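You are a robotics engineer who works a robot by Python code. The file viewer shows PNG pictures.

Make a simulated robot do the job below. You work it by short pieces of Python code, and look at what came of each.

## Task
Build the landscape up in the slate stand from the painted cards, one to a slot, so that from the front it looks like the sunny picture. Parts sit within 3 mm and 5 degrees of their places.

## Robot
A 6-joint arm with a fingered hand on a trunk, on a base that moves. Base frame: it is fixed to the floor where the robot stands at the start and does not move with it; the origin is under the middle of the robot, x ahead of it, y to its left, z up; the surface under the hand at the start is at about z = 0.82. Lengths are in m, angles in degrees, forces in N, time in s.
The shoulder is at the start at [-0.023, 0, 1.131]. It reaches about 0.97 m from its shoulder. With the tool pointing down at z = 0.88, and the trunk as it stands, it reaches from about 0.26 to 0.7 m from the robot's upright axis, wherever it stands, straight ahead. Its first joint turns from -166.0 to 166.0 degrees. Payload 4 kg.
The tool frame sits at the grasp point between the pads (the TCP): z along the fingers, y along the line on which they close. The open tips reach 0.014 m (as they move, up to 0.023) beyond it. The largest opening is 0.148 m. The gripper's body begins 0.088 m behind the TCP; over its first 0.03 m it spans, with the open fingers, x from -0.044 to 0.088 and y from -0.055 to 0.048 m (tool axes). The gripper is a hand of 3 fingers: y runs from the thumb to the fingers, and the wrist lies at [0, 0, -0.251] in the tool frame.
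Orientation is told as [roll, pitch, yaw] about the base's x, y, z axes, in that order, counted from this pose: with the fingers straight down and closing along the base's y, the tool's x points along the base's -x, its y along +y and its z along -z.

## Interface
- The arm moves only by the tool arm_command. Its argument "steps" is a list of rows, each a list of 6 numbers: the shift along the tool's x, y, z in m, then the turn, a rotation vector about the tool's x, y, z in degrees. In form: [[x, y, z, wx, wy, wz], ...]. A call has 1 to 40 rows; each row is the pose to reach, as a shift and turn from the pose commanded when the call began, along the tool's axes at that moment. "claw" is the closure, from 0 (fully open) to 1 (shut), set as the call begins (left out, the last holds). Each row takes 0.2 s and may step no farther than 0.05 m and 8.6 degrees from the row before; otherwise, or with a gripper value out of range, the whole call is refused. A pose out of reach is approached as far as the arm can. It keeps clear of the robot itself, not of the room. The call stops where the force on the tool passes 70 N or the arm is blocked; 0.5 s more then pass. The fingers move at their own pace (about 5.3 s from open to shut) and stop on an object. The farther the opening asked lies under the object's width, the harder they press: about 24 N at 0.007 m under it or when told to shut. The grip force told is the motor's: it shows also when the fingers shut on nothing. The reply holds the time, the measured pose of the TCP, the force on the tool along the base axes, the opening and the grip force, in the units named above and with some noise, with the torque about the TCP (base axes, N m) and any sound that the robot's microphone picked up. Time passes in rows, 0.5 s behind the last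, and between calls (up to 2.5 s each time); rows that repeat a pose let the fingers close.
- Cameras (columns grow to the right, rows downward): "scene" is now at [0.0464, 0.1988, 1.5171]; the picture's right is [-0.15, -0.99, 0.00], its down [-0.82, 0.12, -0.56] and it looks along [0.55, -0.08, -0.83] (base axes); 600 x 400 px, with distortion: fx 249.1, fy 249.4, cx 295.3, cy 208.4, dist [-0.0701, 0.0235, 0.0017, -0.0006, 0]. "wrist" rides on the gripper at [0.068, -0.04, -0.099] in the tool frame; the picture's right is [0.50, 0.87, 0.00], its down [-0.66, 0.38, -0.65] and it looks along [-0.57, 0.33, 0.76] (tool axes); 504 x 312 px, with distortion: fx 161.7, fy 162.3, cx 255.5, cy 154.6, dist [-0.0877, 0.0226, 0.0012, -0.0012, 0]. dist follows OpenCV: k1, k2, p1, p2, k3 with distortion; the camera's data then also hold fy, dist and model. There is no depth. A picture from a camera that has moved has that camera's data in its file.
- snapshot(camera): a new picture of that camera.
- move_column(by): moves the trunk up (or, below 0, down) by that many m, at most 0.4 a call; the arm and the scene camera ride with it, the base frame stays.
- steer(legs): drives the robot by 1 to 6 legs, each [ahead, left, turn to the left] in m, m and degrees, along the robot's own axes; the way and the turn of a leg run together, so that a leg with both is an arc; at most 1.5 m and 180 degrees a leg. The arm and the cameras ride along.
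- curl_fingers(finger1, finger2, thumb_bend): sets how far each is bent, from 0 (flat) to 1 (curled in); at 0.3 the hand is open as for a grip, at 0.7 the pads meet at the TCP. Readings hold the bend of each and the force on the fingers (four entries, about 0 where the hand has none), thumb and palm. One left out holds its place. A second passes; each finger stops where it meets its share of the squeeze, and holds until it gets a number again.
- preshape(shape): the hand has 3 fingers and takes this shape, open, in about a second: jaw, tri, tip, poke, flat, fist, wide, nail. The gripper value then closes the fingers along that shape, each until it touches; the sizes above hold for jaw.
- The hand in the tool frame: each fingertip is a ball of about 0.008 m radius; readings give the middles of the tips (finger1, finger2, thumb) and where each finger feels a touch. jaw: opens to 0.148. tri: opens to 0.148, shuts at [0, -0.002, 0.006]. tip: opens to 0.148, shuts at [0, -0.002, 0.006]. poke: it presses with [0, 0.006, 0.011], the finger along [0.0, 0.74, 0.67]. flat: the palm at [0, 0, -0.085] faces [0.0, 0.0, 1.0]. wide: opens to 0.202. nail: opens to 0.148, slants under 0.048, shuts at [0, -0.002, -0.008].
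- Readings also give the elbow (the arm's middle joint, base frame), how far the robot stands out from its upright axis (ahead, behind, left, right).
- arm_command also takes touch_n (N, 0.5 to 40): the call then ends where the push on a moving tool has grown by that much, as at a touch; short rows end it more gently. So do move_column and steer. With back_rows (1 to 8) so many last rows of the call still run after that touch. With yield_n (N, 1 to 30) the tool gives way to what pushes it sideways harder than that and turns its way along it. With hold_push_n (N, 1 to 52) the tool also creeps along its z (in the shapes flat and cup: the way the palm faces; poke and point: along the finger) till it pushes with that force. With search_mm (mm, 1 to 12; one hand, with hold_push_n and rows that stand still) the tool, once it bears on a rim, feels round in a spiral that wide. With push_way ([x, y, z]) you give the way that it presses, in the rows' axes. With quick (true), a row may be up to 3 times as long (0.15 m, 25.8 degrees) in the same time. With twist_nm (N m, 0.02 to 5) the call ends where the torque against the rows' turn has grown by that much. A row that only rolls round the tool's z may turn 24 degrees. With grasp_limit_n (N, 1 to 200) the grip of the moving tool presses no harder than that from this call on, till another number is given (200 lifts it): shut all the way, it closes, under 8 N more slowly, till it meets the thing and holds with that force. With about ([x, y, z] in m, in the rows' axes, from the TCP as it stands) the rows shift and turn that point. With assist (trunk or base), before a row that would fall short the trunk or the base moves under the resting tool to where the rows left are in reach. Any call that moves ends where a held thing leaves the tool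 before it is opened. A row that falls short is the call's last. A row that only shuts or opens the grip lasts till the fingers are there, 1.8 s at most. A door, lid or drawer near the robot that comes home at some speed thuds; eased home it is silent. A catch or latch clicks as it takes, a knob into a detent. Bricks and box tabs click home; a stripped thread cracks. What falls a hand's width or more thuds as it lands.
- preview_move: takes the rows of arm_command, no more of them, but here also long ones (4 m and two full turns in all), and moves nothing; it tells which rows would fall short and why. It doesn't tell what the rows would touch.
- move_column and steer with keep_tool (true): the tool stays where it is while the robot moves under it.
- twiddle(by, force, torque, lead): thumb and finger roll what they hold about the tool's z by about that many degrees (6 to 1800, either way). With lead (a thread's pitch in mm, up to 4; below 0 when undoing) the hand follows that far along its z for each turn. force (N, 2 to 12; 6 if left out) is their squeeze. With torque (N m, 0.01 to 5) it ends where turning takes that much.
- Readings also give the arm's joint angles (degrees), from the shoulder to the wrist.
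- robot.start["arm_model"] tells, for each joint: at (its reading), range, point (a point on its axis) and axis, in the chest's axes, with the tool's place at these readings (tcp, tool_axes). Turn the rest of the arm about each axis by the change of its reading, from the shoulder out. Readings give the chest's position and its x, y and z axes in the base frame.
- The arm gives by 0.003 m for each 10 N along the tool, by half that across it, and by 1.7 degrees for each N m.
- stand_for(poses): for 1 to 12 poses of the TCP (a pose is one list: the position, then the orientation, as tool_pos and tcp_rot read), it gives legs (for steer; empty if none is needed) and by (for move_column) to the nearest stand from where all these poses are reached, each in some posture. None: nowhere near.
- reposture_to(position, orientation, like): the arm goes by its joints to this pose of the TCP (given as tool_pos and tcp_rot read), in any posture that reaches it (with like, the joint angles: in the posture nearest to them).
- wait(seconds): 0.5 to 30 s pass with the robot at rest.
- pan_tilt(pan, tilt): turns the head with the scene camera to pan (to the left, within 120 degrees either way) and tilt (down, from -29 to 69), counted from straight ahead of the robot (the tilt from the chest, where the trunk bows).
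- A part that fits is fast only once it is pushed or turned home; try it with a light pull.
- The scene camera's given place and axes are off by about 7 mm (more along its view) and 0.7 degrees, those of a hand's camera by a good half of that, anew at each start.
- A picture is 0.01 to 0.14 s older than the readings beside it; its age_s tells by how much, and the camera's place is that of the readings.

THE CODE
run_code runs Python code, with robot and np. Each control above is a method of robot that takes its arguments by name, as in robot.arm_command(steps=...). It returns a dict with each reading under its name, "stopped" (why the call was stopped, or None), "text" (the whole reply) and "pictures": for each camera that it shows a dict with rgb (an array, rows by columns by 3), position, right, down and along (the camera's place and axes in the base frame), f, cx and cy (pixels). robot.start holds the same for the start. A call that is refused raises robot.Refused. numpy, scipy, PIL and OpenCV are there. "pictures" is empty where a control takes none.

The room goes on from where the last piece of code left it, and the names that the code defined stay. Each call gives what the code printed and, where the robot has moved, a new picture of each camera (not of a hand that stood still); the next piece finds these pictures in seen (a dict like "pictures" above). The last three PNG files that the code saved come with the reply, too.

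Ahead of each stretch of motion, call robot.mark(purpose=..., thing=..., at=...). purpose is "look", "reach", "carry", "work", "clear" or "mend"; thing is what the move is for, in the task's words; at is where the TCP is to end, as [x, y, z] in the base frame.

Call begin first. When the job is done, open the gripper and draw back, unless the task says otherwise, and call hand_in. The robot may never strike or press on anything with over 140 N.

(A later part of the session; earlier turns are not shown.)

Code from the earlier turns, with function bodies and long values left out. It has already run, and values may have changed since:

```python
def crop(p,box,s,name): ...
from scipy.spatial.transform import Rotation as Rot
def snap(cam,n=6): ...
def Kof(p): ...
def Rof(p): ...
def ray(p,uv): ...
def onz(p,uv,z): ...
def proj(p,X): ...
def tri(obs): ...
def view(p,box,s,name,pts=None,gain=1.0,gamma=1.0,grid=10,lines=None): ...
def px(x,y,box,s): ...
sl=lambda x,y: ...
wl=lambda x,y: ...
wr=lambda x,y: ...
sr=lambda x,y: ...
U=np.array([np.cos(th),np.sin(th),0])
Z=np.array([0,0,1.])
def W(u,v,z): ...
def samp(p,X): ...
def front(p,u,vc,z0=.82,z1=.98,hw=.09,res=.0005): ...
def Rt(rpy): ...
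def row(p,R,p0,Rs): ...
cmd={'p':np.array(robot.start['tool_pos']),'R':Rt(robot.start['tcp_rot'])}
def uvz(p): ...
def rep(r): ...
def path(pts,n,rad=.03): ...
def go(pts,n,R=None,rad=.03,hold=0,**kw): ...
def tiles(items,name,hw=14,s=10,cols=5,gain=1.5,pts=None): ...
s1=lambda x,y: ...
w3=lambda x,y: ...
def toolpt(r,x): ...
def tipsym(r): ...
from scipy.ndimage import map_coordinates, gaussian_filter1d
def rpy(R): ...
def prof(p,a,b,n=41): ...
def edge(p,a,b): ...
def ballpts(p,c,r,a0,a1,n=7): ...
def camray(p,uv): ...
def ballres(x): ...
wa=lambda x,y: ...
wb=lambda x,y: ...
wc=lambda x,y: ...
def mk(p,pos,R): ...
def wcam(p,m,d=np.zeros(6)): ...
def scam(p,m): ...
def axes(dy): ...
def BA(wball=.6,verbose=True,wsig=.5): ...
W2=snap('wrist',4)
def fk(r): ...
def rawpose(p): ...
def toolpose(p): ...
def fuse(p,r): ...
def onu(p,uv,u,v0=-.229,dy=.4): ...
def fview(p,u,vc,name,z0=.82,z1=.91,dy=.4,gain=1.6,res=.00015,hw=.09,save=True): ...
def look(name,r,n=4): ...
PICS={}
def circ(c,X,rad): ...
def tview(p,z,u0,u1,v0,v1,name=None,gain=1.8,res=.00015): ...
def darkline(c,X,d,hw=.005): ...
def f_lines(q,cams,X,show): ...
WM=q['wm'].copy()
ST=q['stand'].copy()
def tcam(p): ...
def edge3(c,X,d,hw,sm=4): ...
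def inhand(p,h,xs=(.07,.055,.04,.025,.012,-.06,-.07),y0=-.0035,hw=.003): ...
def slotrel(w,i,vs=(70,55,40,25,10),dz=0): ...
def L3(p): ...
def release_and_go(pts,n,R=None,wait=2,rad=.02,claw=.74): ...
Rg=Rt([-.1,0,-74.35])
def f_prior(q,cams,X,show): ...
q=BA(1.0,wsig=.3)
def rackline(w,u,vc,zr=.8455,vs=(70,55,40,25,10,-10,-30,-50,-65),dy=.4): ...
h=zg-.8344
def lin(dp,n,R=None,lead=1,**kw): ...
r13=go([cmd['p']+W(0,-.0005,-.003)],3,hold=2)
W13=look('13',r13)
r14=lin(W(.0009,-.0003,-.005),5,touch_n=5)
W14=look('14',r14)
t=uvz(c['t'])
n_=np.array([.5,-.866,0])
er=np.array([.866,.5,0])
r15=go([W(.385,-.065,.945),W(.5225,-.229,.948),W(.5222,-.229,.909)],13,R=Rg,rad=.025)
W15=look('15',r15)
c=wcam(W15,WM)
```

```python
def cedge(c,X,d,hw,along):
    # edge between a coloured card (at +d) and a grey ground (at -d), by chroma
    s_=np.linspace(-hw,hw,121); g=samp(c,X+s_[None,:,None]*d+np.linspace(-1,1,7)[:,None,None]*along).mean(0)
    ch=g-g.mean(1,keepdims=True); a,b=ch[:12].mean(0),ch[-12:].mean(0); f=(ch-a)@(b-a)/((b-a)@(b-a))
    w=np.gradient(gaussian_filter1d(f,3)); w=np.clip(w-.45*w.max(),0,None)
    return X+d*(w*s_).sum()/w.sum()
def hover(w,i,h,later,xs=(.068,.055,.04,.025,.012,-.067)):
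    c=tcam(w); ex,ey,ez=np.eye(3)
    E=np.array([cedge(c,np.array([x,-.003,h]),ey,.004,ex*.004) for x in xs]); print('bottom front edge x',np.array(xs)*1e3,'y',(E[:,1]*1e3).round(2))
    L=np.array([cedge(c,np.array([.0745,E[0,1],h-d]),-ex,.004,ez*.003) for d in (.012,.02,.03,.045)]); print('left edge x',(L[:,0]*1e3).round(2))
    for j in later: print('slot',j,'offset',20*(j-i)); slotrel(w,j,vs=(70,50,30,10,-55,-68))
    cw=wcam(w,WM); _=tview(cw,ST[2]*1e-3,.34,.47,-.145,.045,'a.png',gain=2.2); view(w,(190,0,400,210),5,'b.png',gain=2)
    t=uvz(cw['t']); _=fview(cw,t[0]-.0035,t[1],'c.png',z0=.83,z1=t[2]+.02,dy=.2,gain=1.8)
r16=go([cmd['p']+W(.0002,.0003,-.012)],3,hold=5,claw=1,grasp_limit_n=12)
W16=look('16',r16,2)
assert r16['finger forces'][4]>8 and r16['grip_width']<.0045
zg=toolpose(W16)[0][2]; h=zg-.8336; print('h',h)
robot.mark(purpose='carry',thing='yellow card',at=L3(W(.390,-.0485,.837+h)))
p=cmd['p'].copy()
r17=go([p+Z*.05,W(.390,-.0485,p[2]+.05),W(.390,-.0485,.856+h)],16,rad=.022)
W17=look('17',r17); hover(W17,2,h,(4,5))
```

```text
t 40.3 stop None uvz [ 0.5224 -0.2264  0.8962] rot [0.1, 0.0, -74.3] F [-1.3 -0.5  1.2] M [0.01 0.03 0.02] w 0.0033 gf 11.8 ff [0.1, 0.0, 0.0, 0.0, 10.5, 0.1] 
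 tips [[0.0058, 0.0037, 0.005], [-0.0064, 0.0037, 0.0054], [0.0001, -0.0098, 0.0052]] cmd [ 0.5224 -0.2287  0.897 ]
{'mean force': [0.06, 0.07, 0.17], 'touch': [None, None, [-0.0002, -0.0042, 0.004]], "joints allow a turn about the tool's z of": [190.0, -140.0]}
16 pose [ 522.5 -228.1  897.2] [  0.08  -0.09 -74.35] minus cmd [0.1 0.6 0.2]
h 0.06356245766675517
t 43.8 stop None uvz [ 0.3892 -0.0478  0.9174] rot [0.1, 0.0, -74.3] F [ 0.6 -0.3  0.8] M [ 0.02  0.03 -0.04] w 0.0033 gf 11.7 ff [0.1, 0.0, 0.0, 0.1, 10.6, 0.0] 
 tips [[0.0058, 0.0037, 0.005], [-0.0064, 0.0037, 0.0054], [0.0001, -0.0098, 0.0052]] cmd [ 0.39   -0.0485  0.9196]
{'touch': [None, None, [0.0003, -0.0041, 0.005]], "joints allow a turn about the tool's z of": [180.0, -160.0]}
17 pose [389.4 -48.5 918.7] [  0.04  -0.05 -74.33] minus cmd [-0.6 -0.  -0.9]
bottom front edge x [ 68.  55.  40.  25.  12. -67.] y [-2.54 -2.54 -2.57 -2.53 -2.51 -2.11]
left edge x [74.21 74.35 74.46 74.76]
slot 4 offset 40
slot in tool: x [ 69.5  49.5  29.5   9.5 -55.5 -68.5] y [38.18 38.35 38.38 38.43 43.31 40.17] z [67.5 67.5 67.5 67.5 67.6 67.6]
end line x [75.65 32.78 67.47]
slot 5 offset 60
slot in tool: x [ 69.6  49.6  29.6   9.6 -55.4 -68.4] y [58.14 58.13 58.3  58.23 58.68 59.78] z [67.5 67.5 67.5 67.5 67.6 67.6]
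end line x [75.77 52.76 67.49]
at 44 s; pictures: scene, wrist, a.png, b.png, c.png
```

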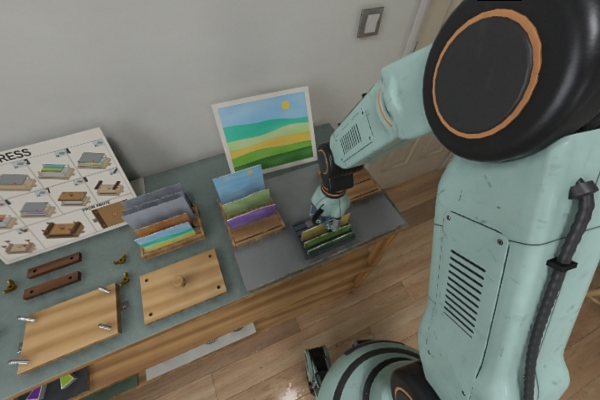

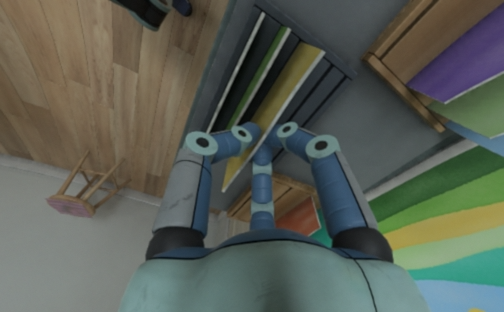

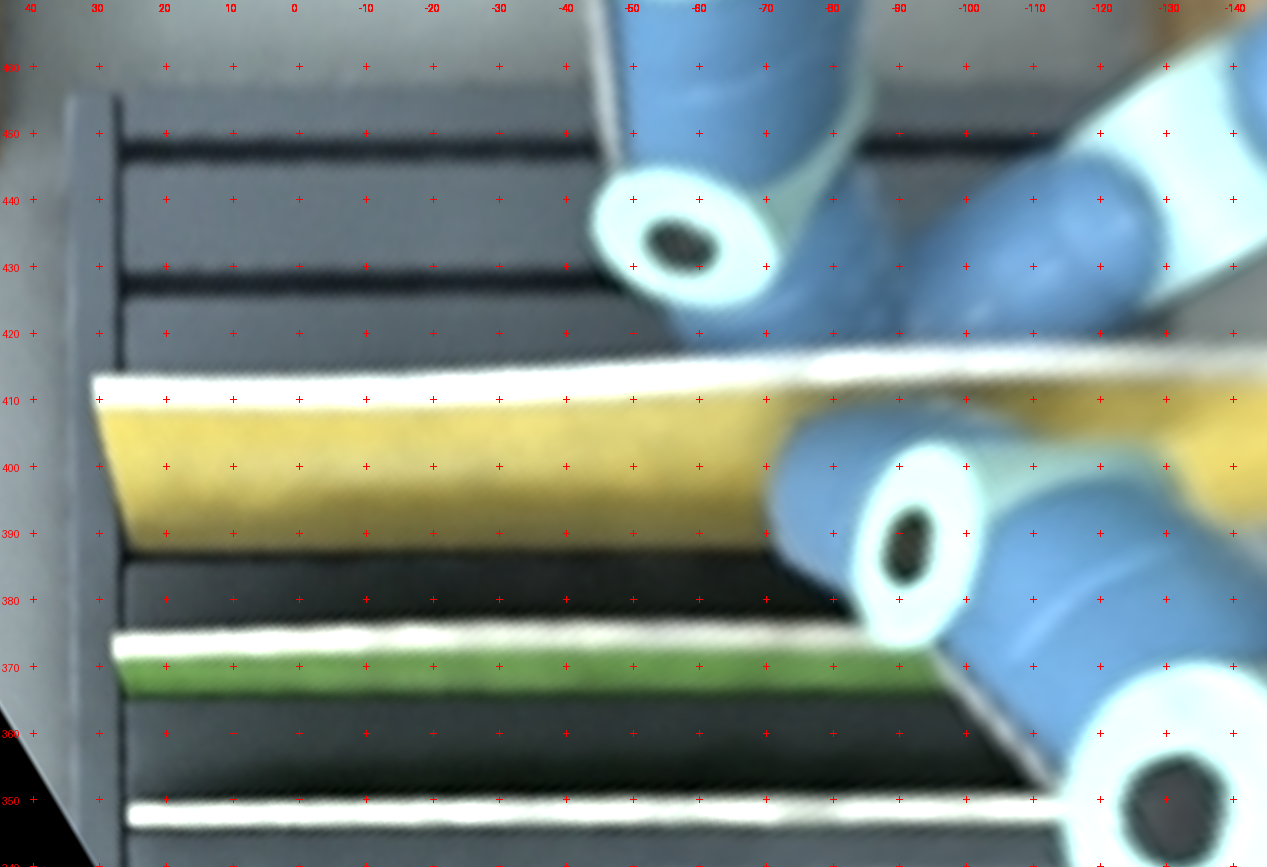

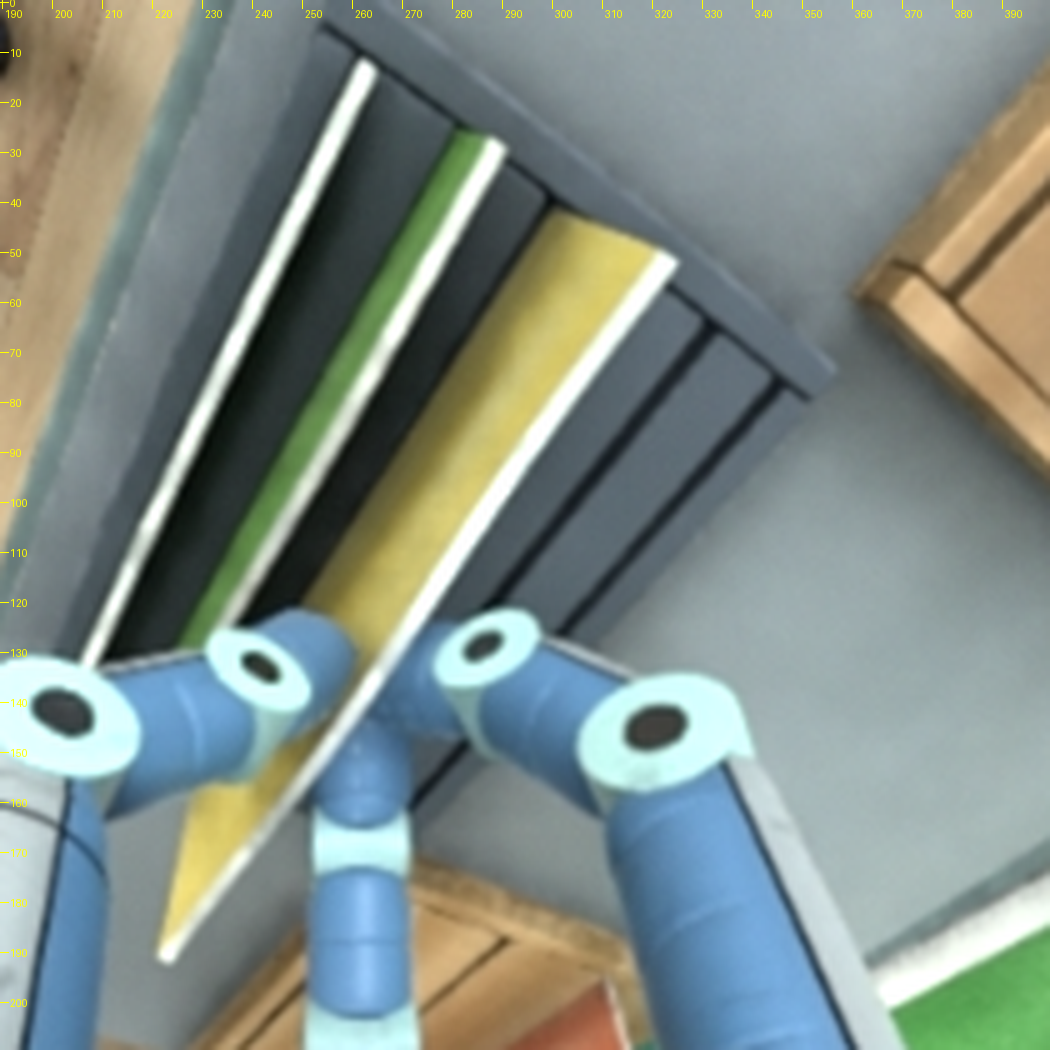

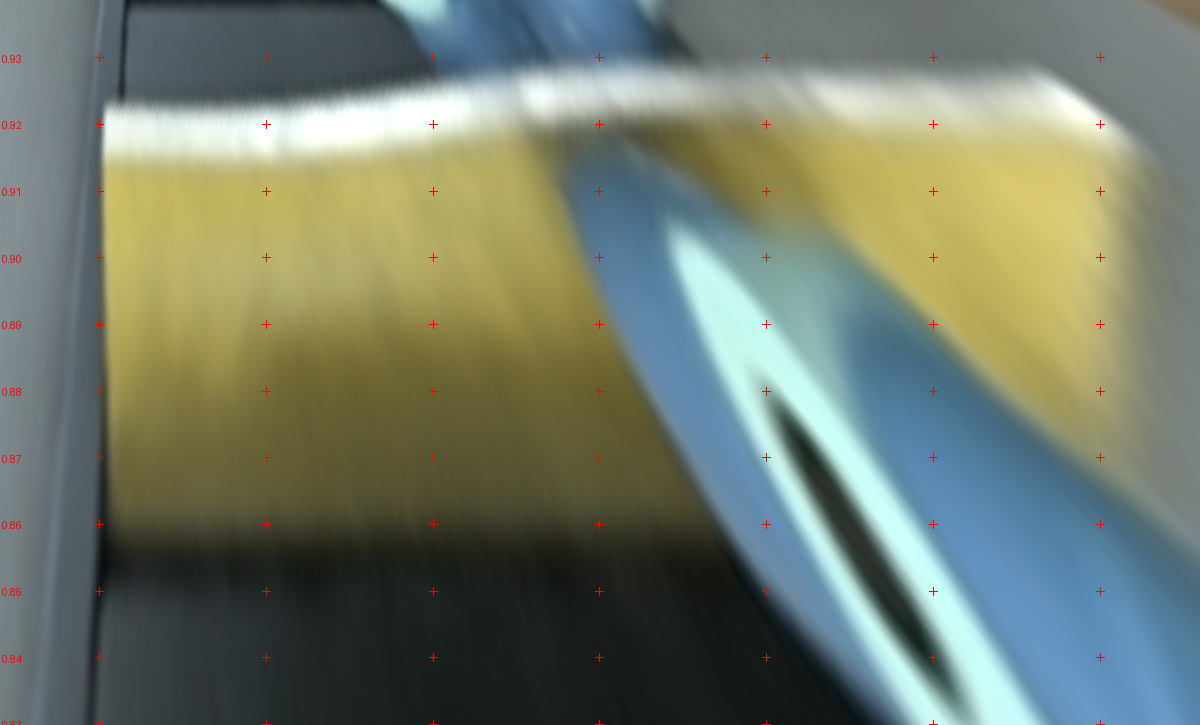

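```python
def insert(du,dv,depth,R=None,tn=6):
    p0,R0_=cmd['p'].copy(),cmd['R']; R=R0_ if R is None else R; rv=list(Rot.from_matrix(R0_.T@R).as_rotvec(degrees=True))
    zs=np.r_[.001,.0025,np.linspace(.0045,depth,8)]
    r=robot.arm_command(steps=[[float(x) for x in list(R0_.T@W(du,dv,-z))+rv] for z in zs],touch_n=tn)
    cmd['p']=p0+W(du,dv,-depth); cmd['R']=R
    if r['stopped']: cmd['p'][2]=(fk(r)[0][2]*2+r['tool_pos'][2])/3
    rep(r); return r
def after(w,h,later):
    print('card bottom z',toolpose(w)[0][2]-h)
    for j in later: slotrel(w,j,vs=(70,50,30,10))
    cw=wcam(w,WM); view(w,(190,0,400,210),5,'b.png',gain=2); t=uvz(cw['t']); _=fview(cw,t[0]-.0035,t[1],'c.png',z0=.83,z1=t[2]+.02,dy=.2,gain=1.8)
r18=insert(-.0006,.0011,.0215)
W18=look('18',r18); after(W18,h,(4,5))
```

```text
t 46.6 stop stopped in row 10: the force on the tool changed by as much as was asked; the commanded pose now lies on the row's line, as far along as the tool got uvz [ 0.3894 -0.0462  0.899 ] rot [0.1, 0.0, -74.3] F [ 0.7 -0.1  0.3] M [-0.04  0.02  0.02] w 0.0038 gf 11.9 ff [0.0, 0.0, 0.0, 0.1, 11.2, 0.0] 
 tips [[0.0058, 0.0037, 0.005], [-0.0045, 0.0046, 0.0048], [-0.0001, -0.0089, 0.0047]] cmd [ 0.3894 -0.0474  0.8995]
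{'touch': [None, None, [-0.0009, -0.0037, 0.0051]], "joints allow a turn about the tool's z of": [170.0, -160.0], 'stopped in row 10': "the force on the tool changed by as much as was asked; the commanded pose now lies on the row's line, as far along as the tool got"}
18 pose [389.2 -47.5 899.6] [  0.07  -0.08 -74.31] minus cmd [-0.2 -0.1  0.1]
card bottom z 0.8360505791033198
slot in tool: x [68.5 48.5 28.5  8.5] y [38.38 38.52 38.52 43.19] z [48.4 48.4 48.5 48.5]
end line x [75.29 32.99 48.39]
slot in tool: x [68.5 48.5 28.5  8.5] y [58.3  58.3  58.5  59.84] z [48.4 48.5 48.5 48.5]
end line x [75.36 52.97 48.41]
at 47 s; pictures: scene, wrist, b.png, c.png
```

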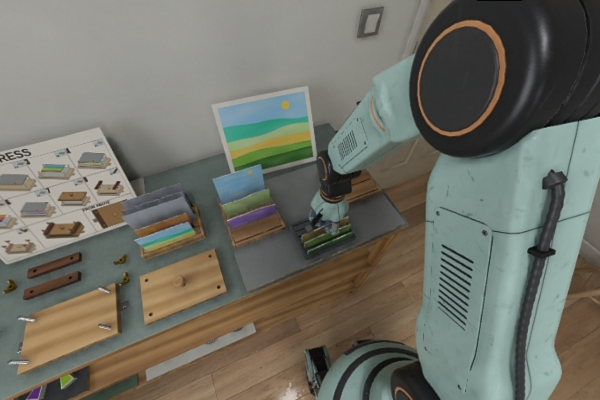

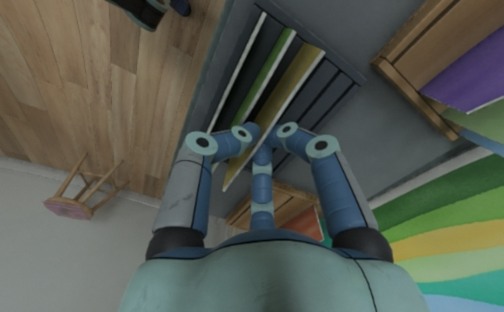

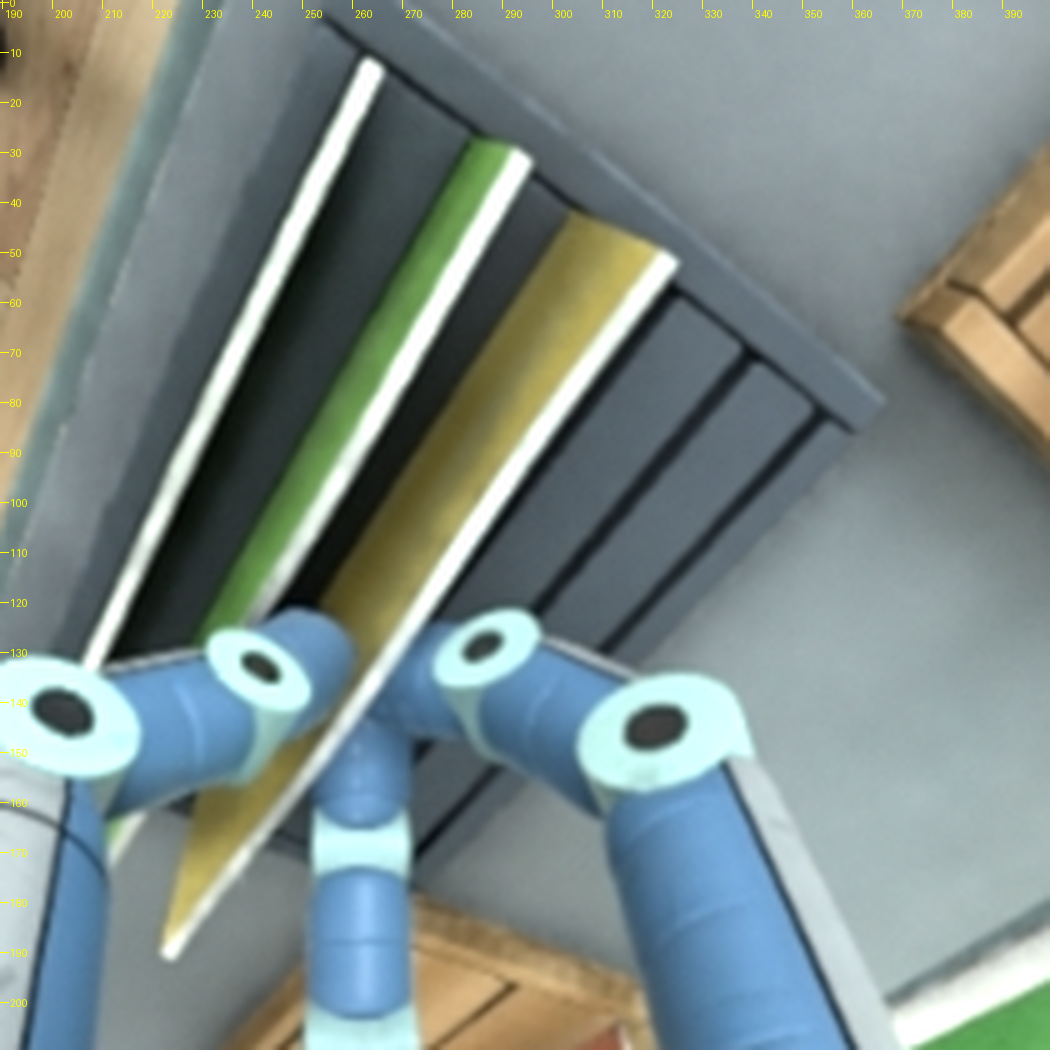

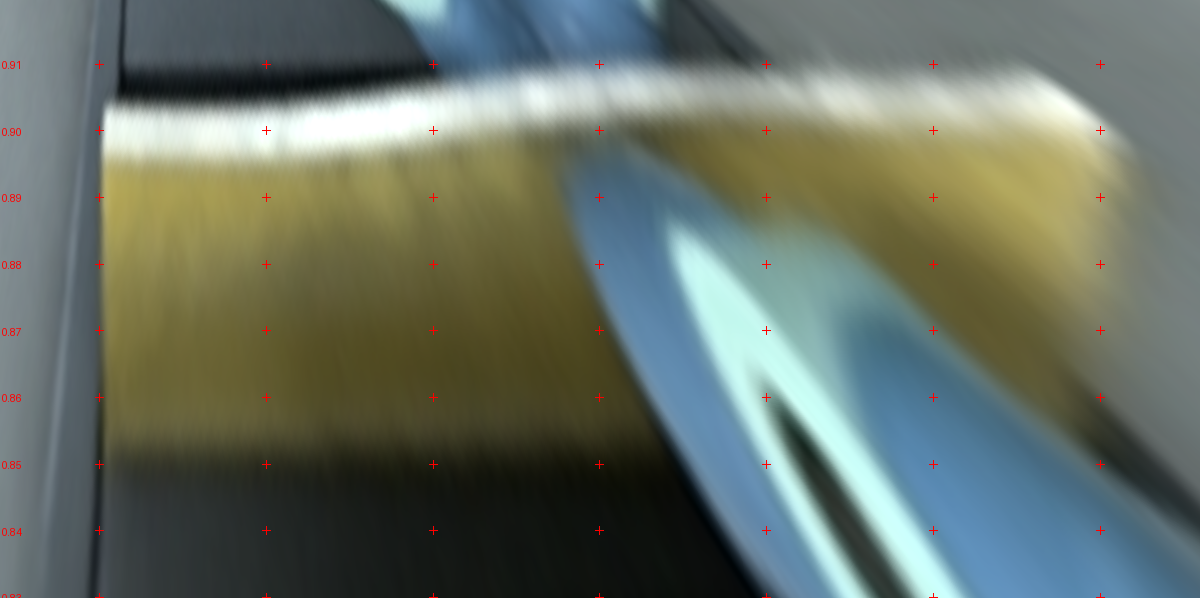

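```python
robot.mark(purpose='clear',thing='yellow card',at=L3(cmd['p']+Z*.03))
r=release_and_go([cmd['p']+Z*.03],4,wait=1)
robot.mark(purpose='reach',thing='pale green card',at=L3(W(.569,.1135,.912)))
r19=go([W(.405,-.033,.96),W(.569,.1135,.963),W(.569,.1135,.924)],13,R=Rg,rad=.025)
W19=look('19',r19)
view(W19,(0,0,504,312),3,'a.png',gain=1.4,grid=50)
c=wcam(W19,WM)
tiles([(n,W19,proj(c,W(*q[n])*1e-3)[0]) for n in ['paleL','paleR','purL','purR','skyL','skyR']],'b.png',cols=3)
rackline(W19,.565,.133,zr=.844)
print([round(darkline(c,W(.4672-v*.007e-3,.133+v*1e-3,.844),U)[1]*1e3,2) for v in (25,5,-15,-35)])
_=fview(c,.565,.133,'c.png',z0=.83,z1=.94,gain=1.3)
```

```text
t 48.8 stop None uvz [ 0.3899 -0.047   0.9278] rot [0.1, -0.1, -74.4] F [-0.2  1.3  0.1] M [-0.02  0.01  0.01] w 0.0393 gf 0.0 ff [0.1, 0.0, 0.1, 0.0, 0.1, 0.1] 
 tips [[0.0225, 0.0137, 0.0058], [-0.0232, 0.0125, 0.0059], [-0.0001, -0.0277, 0.006]] cmd [ 0.3894 -0.0474  0.9295]
{"joints allow a turn about the tool's z of": [180.0, -160.0]}
t 51.9 stop None uvz [0.5681 0.1134 0.9233] rot [0.1, -0.1, -74.4] F [-0.7  0.1 -0.4] M [-0.02  0.01  0.01] w 0.0393 gf 0.1 ff [0.0, 0.0, 0.0, 0.1, 0.1, 0.0] 
 tips [[0.0225, 0.0137, 0.0058], [-0.0232, 0.0125, 0.0059], [-0.0001, -0.0277, 0.006]] cmd [0.569  0.1135 0.924 ]
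{"joints allow a turn about the tool's z of": [160.0, -180.0]}
19 pose [568.2 113.  924.1] [  0.11  -0.07 -74.34] minus cmd [-0.8 -0.5  0.1]
slot front edge u [564.54 564.49 566.24 566.71 564.63 566.46 566.58 566.3  564.15]
[np.float64(-0.67), np.float64(-0.73), np.float64(-0.77), np.float64(-0.92)]
at 52 s; pictures: scene, wrist, a.png, b.png, c.png
```

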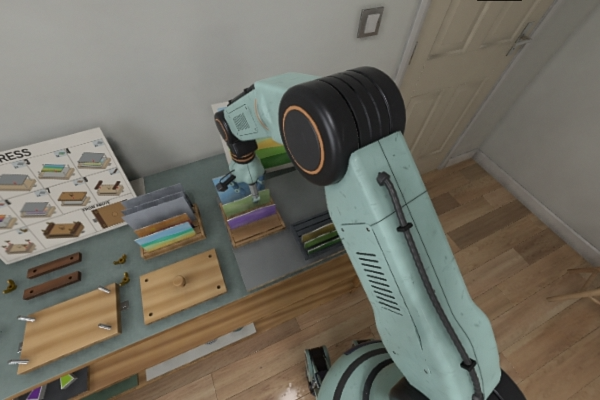

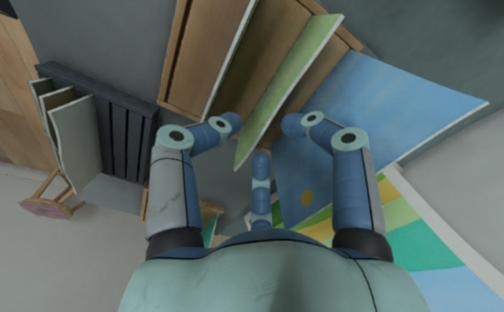

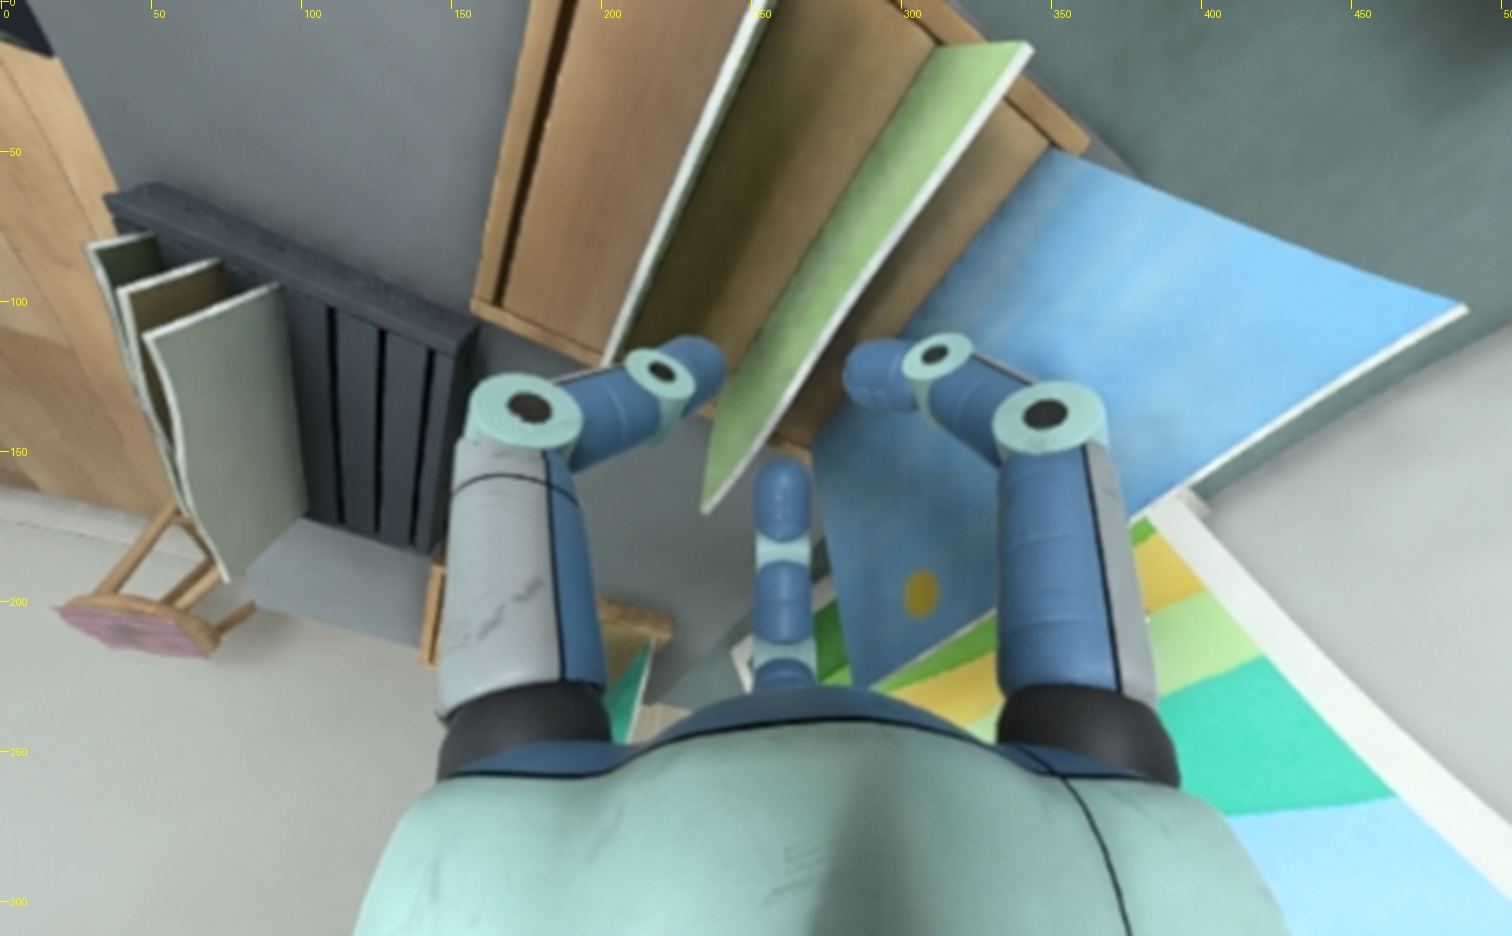

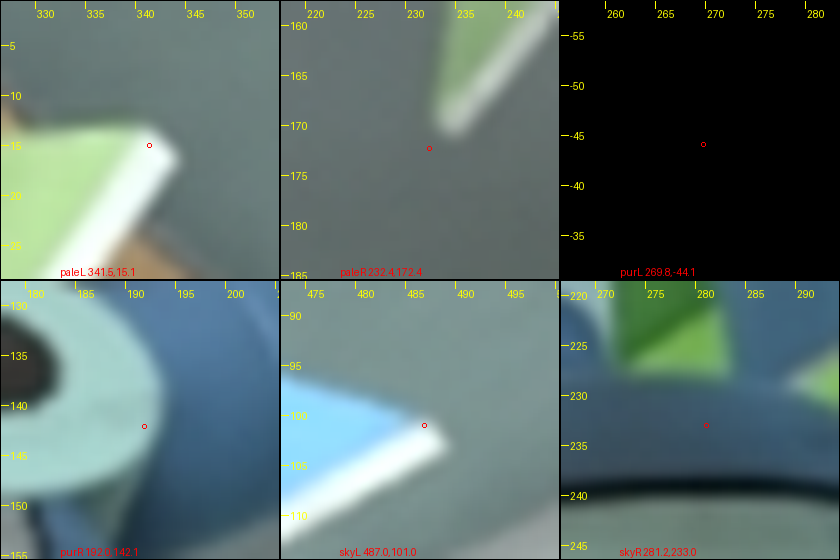

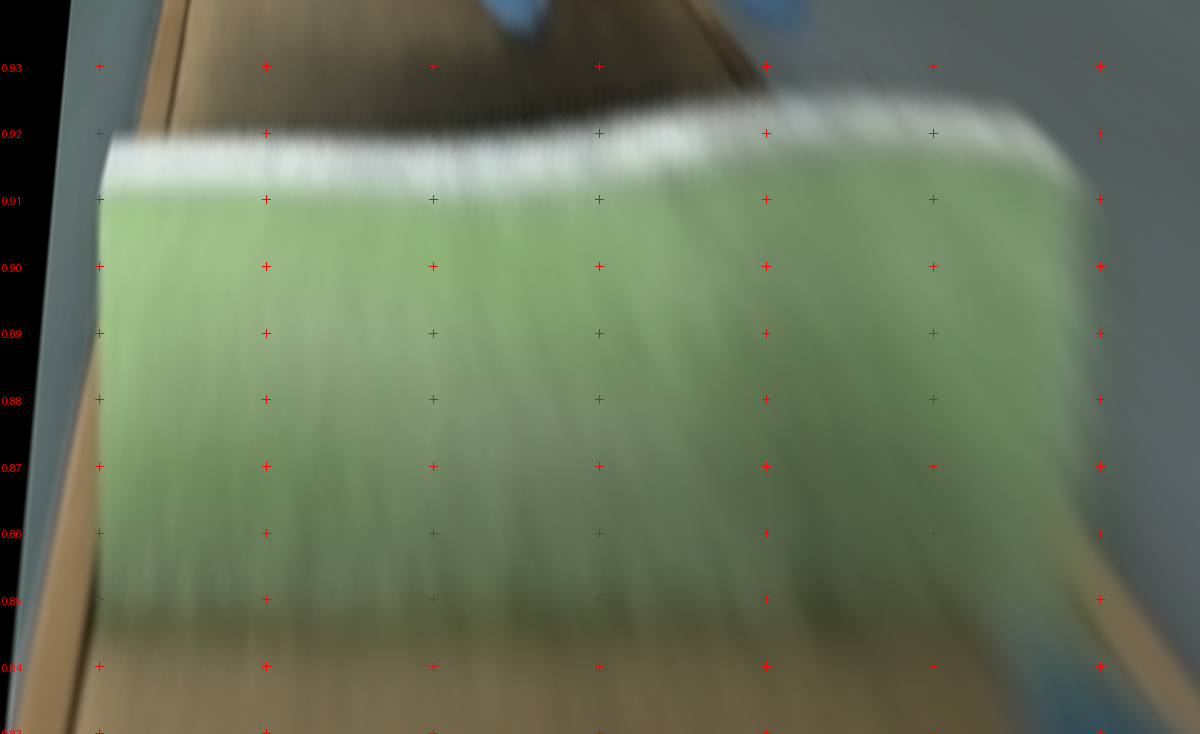

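```python
def hover(w,i,h,later,xs=(.068,.055,.04,.025,.012,-.067),xl=.0745,vs=(70,50,30,10,-55,-68)):
    c=tcam(w); ex,ey,ez=np.eye(3)
    E=np.array([cedge(c,np.array([x,-.003,h]),ey,.004,ex*.004) for x in xs]); print('bottom front edge x',np.array(xs)*1e3,'y',(E[:,1]*1e3).round(2))
    L=np.array([cedge(c,np.array([xl,E[0,1],h-d]),-ex,.004,ez*.003) for d in (.012,.02,.03,.045,.06)]); print('left edge x',(L[:,0]*1e3).round(2))
    for j in later: print('slot',j,'offset',20*(j-i)); slotrel(w,j,vs=vs)
    cw=wcam(w,WM); _=tview(cw,ST[2]*1e-3,.36,.48,-.145,.045,'a.png',gain=2.2); view(w,(190,0,400,210),5,'b.png',gain=2)
    t=uvz(cw['t']); _=fview(cw,t[0]-.0035,t[1]+xl-.0745,'c.png',z0=.83,z1=t[2]+.02,dy=.2,gain=1.8)
r20=go([cmd['p']+W(.0005,0,-.012)],3,hold=5,claw=1,grasp_limit_n=14)
W20=look('20',r20,2)
assert r20['finger forces'][4]>8 and r20['grip_width']<.0045
zg=toolpose(W20)[0][2]; h=zg-.8330; print('h',h)
robot.mark(purpose='carry',thing='pale green card',at=L3(W(.4096,-.0682,.837+h)))
p=cmd['p'].copy()
# the purple card (top 0.90) stands in front: lift the lower edge clear of it
r21=go([p+Z*.105,W(.4096,-.0682,p[2]+.095),W(.4096,-.0682,.8555+h)],22,rad=[.022,.025])
W21=look('21',r21); hover(W21,3,h,(5,),xs=(.088,.07,.055,.04,.025,.012),xl=.0945)
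```

```text
t 53.9 stop None uvz [0.5694 0.1153 0.9119] rot [0.1, -0.1, -74.4] F [-1.  -0.  -0.6] M [-0.03 -0.    0.  ] w 0.0022 gf 13.6 ff [0.0, 5.3, 0.0, 0.0, 4.4, 0.1] 
 tips [[0.0079, 0.0041, 0.0052], [-0.0049, 0.0029, 0.006], [-0.0005, -0.0107, 0.0064]] cmd [0.5695 0.1135 0.912 ]
{'mean force': [-0.13, -0.05, 0.27], 'touch': [None, [-0.0019, 0.0007, 0.0059], [-0.0006, -0.0043, 0.0063]], "joints allow a turn about the tool's z of": [160.0, -180.0]}
20 pose [569.4 113.9 912.2] [  0.14  -0.05 -74.34] minus cmd [-0.1  0.4  0.2]
Traceback (most recent call last):
  File "code35", line 11, in <module>
    assert r20['finger forces'][4]>8 and r20['grip_width']<.0045
           ^^^^^^^^^^^^^^^^^^^^^^^^^^^^^^^^^^^^^^^^^^^^^^^^^^^^^
AssertionError
at 54 s; pictures: scene, wrist
```

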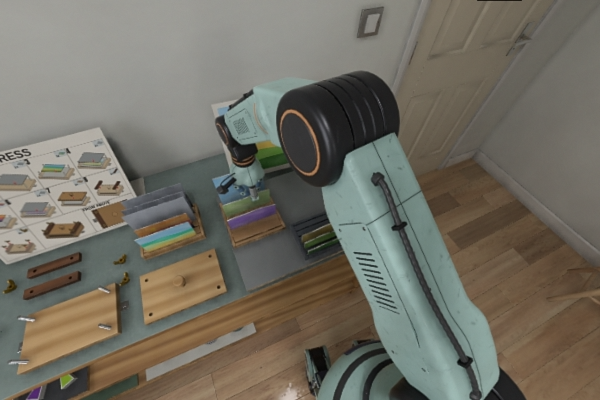

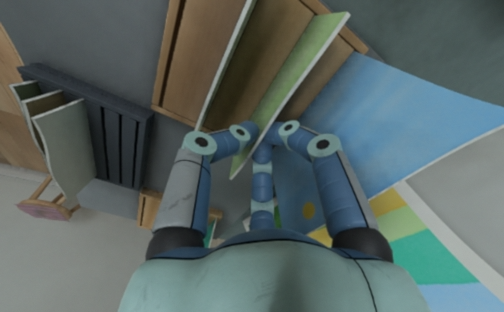

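```python
view(W20,(190,0,400,210),5,'a.png',gain=1.6)
c=wcam(W20,WM);t=uvz(c['t']); _=fview(c,t[0]-.0035,t[1]+.02,'b.png',z0=.83,z1=.94,dy=.2,gain=1.3)
print(r20['text'])
```

```text
time: 53.9
tool_pos: [0.5179, 0.2633, 0.9119]
tcp_rot: [0.1, -0.1, -74.4]
force: [-1.0, -0.3, -0.6]
mean force: [-0.13, -0.05, 0.27]
moment: [-0.03, -0.01, 0.0]
grip_width: 0.0022
grasp_force: 13.6
shape: jaw
bend: [0.7, 0.7, 0.68]
finger forces: [0.0, 5.3, 0.0, 0.0, 4.4, 0.1]
fingertips: [[0.0079, 0.0041, 0.0052], [-0.0049, 0.0029, 0.006], [-0.0005, -0.0107, 0.0064]]
touch: [-, [-0.0019, 0.0007, 0.0059], [-0.0006, -0.0043, 0.0063]]
joint angles: [-26.3, 42.4, 0.0, 79.8, -4.3, 51.3, 13.1]
elbow: [0.2568, 0.1223, 1.35]
joints allow a turn about the tool's z of: [160.0, -180.0]
trunk travel left (down, up): [-0.28, 0.036]
robot x, y, heading: [0.0002, 0.0018, -0.4]
stands out: [0.576, 0.274, 0.344, 0.26]
chest position: [-0.0523, -0.0011, 1.1358]
chest axes: [[0.992, 0.0, -0.1262], [0.0, 1.0, 0.0], [0.1262, 0.0, 0.992]]
head pan, tilt: [-8.5, 56.3]
at 54 s; pictures: a.png, b.png
```

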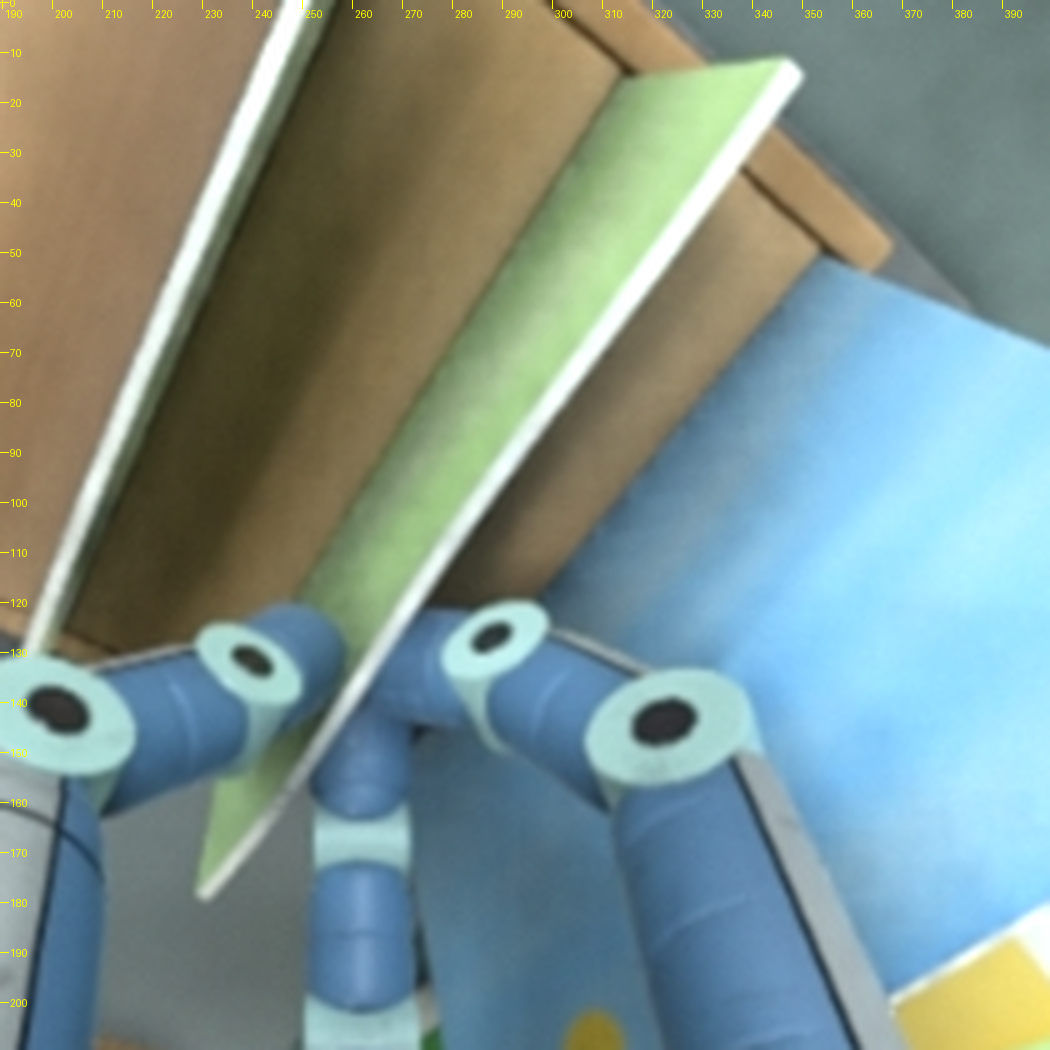

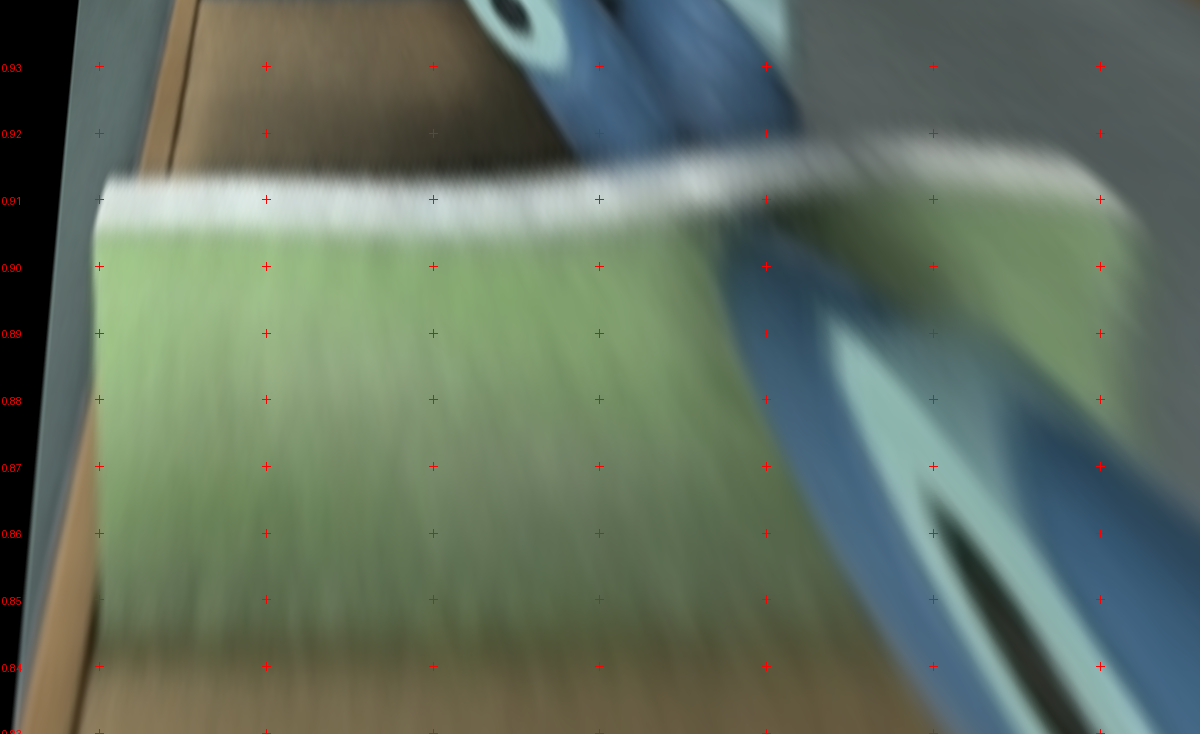

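```python
zg=toolpose(W20)[0][2]; h=zg-.8330; print('h',h)
robot.mark(purpose='carry',thing='pale green card',at=L3(W(.4096,-.0678,.837+h)))
p=cmd['p'].copy()
r21=go([p+Z*.08],8)
W21=look('21',r21)
view(W21,(190,0,400,210),5,'a.png',gain=1.6)
c=wcam(W21,WM);t=uvz(c['t']); _=fview(c,t[0]-.0035,t[1]+.02,'b.png',z0=.90,z1=1.01,dy=.2,gain=1.3)
view(PICS['S21'],(190,130,300,255),8,'c.png',gain=1.3)
```

```text
h 0.07917416669730848
t 55.8 stop None uvz [0.5694 0.1137 0.9911] rot [0.0, -0.1, -74.3] F [ 0.1  0.8 -0.3] M [0.   0.   0.03] w 0.0028 gf 13.9 ff [0.0, 0.1, 0.0, 0.0, 12.7, 0.0] 
 tips [[0.0061, 0.0034, 0.0054], [-0.0054, 0.0041, 0.0049], [0.0004, -0.0095, 0.0051]] cmd [0.5695 0.1135 0.992 ]
{'touch': [None, None, [-0.0006, -0.0044, 0.0057]], "joints allow a turn about the tool's z of": [160.0, -180.0]}
21 pose [568.9 113.3 991.7] [  0.07  -0.1  -74.3 ] minus cmd [-0.6 -0.2 -0.3]
at 56 s; pictures: scene, wrist, a.png, b.png, c.png
```

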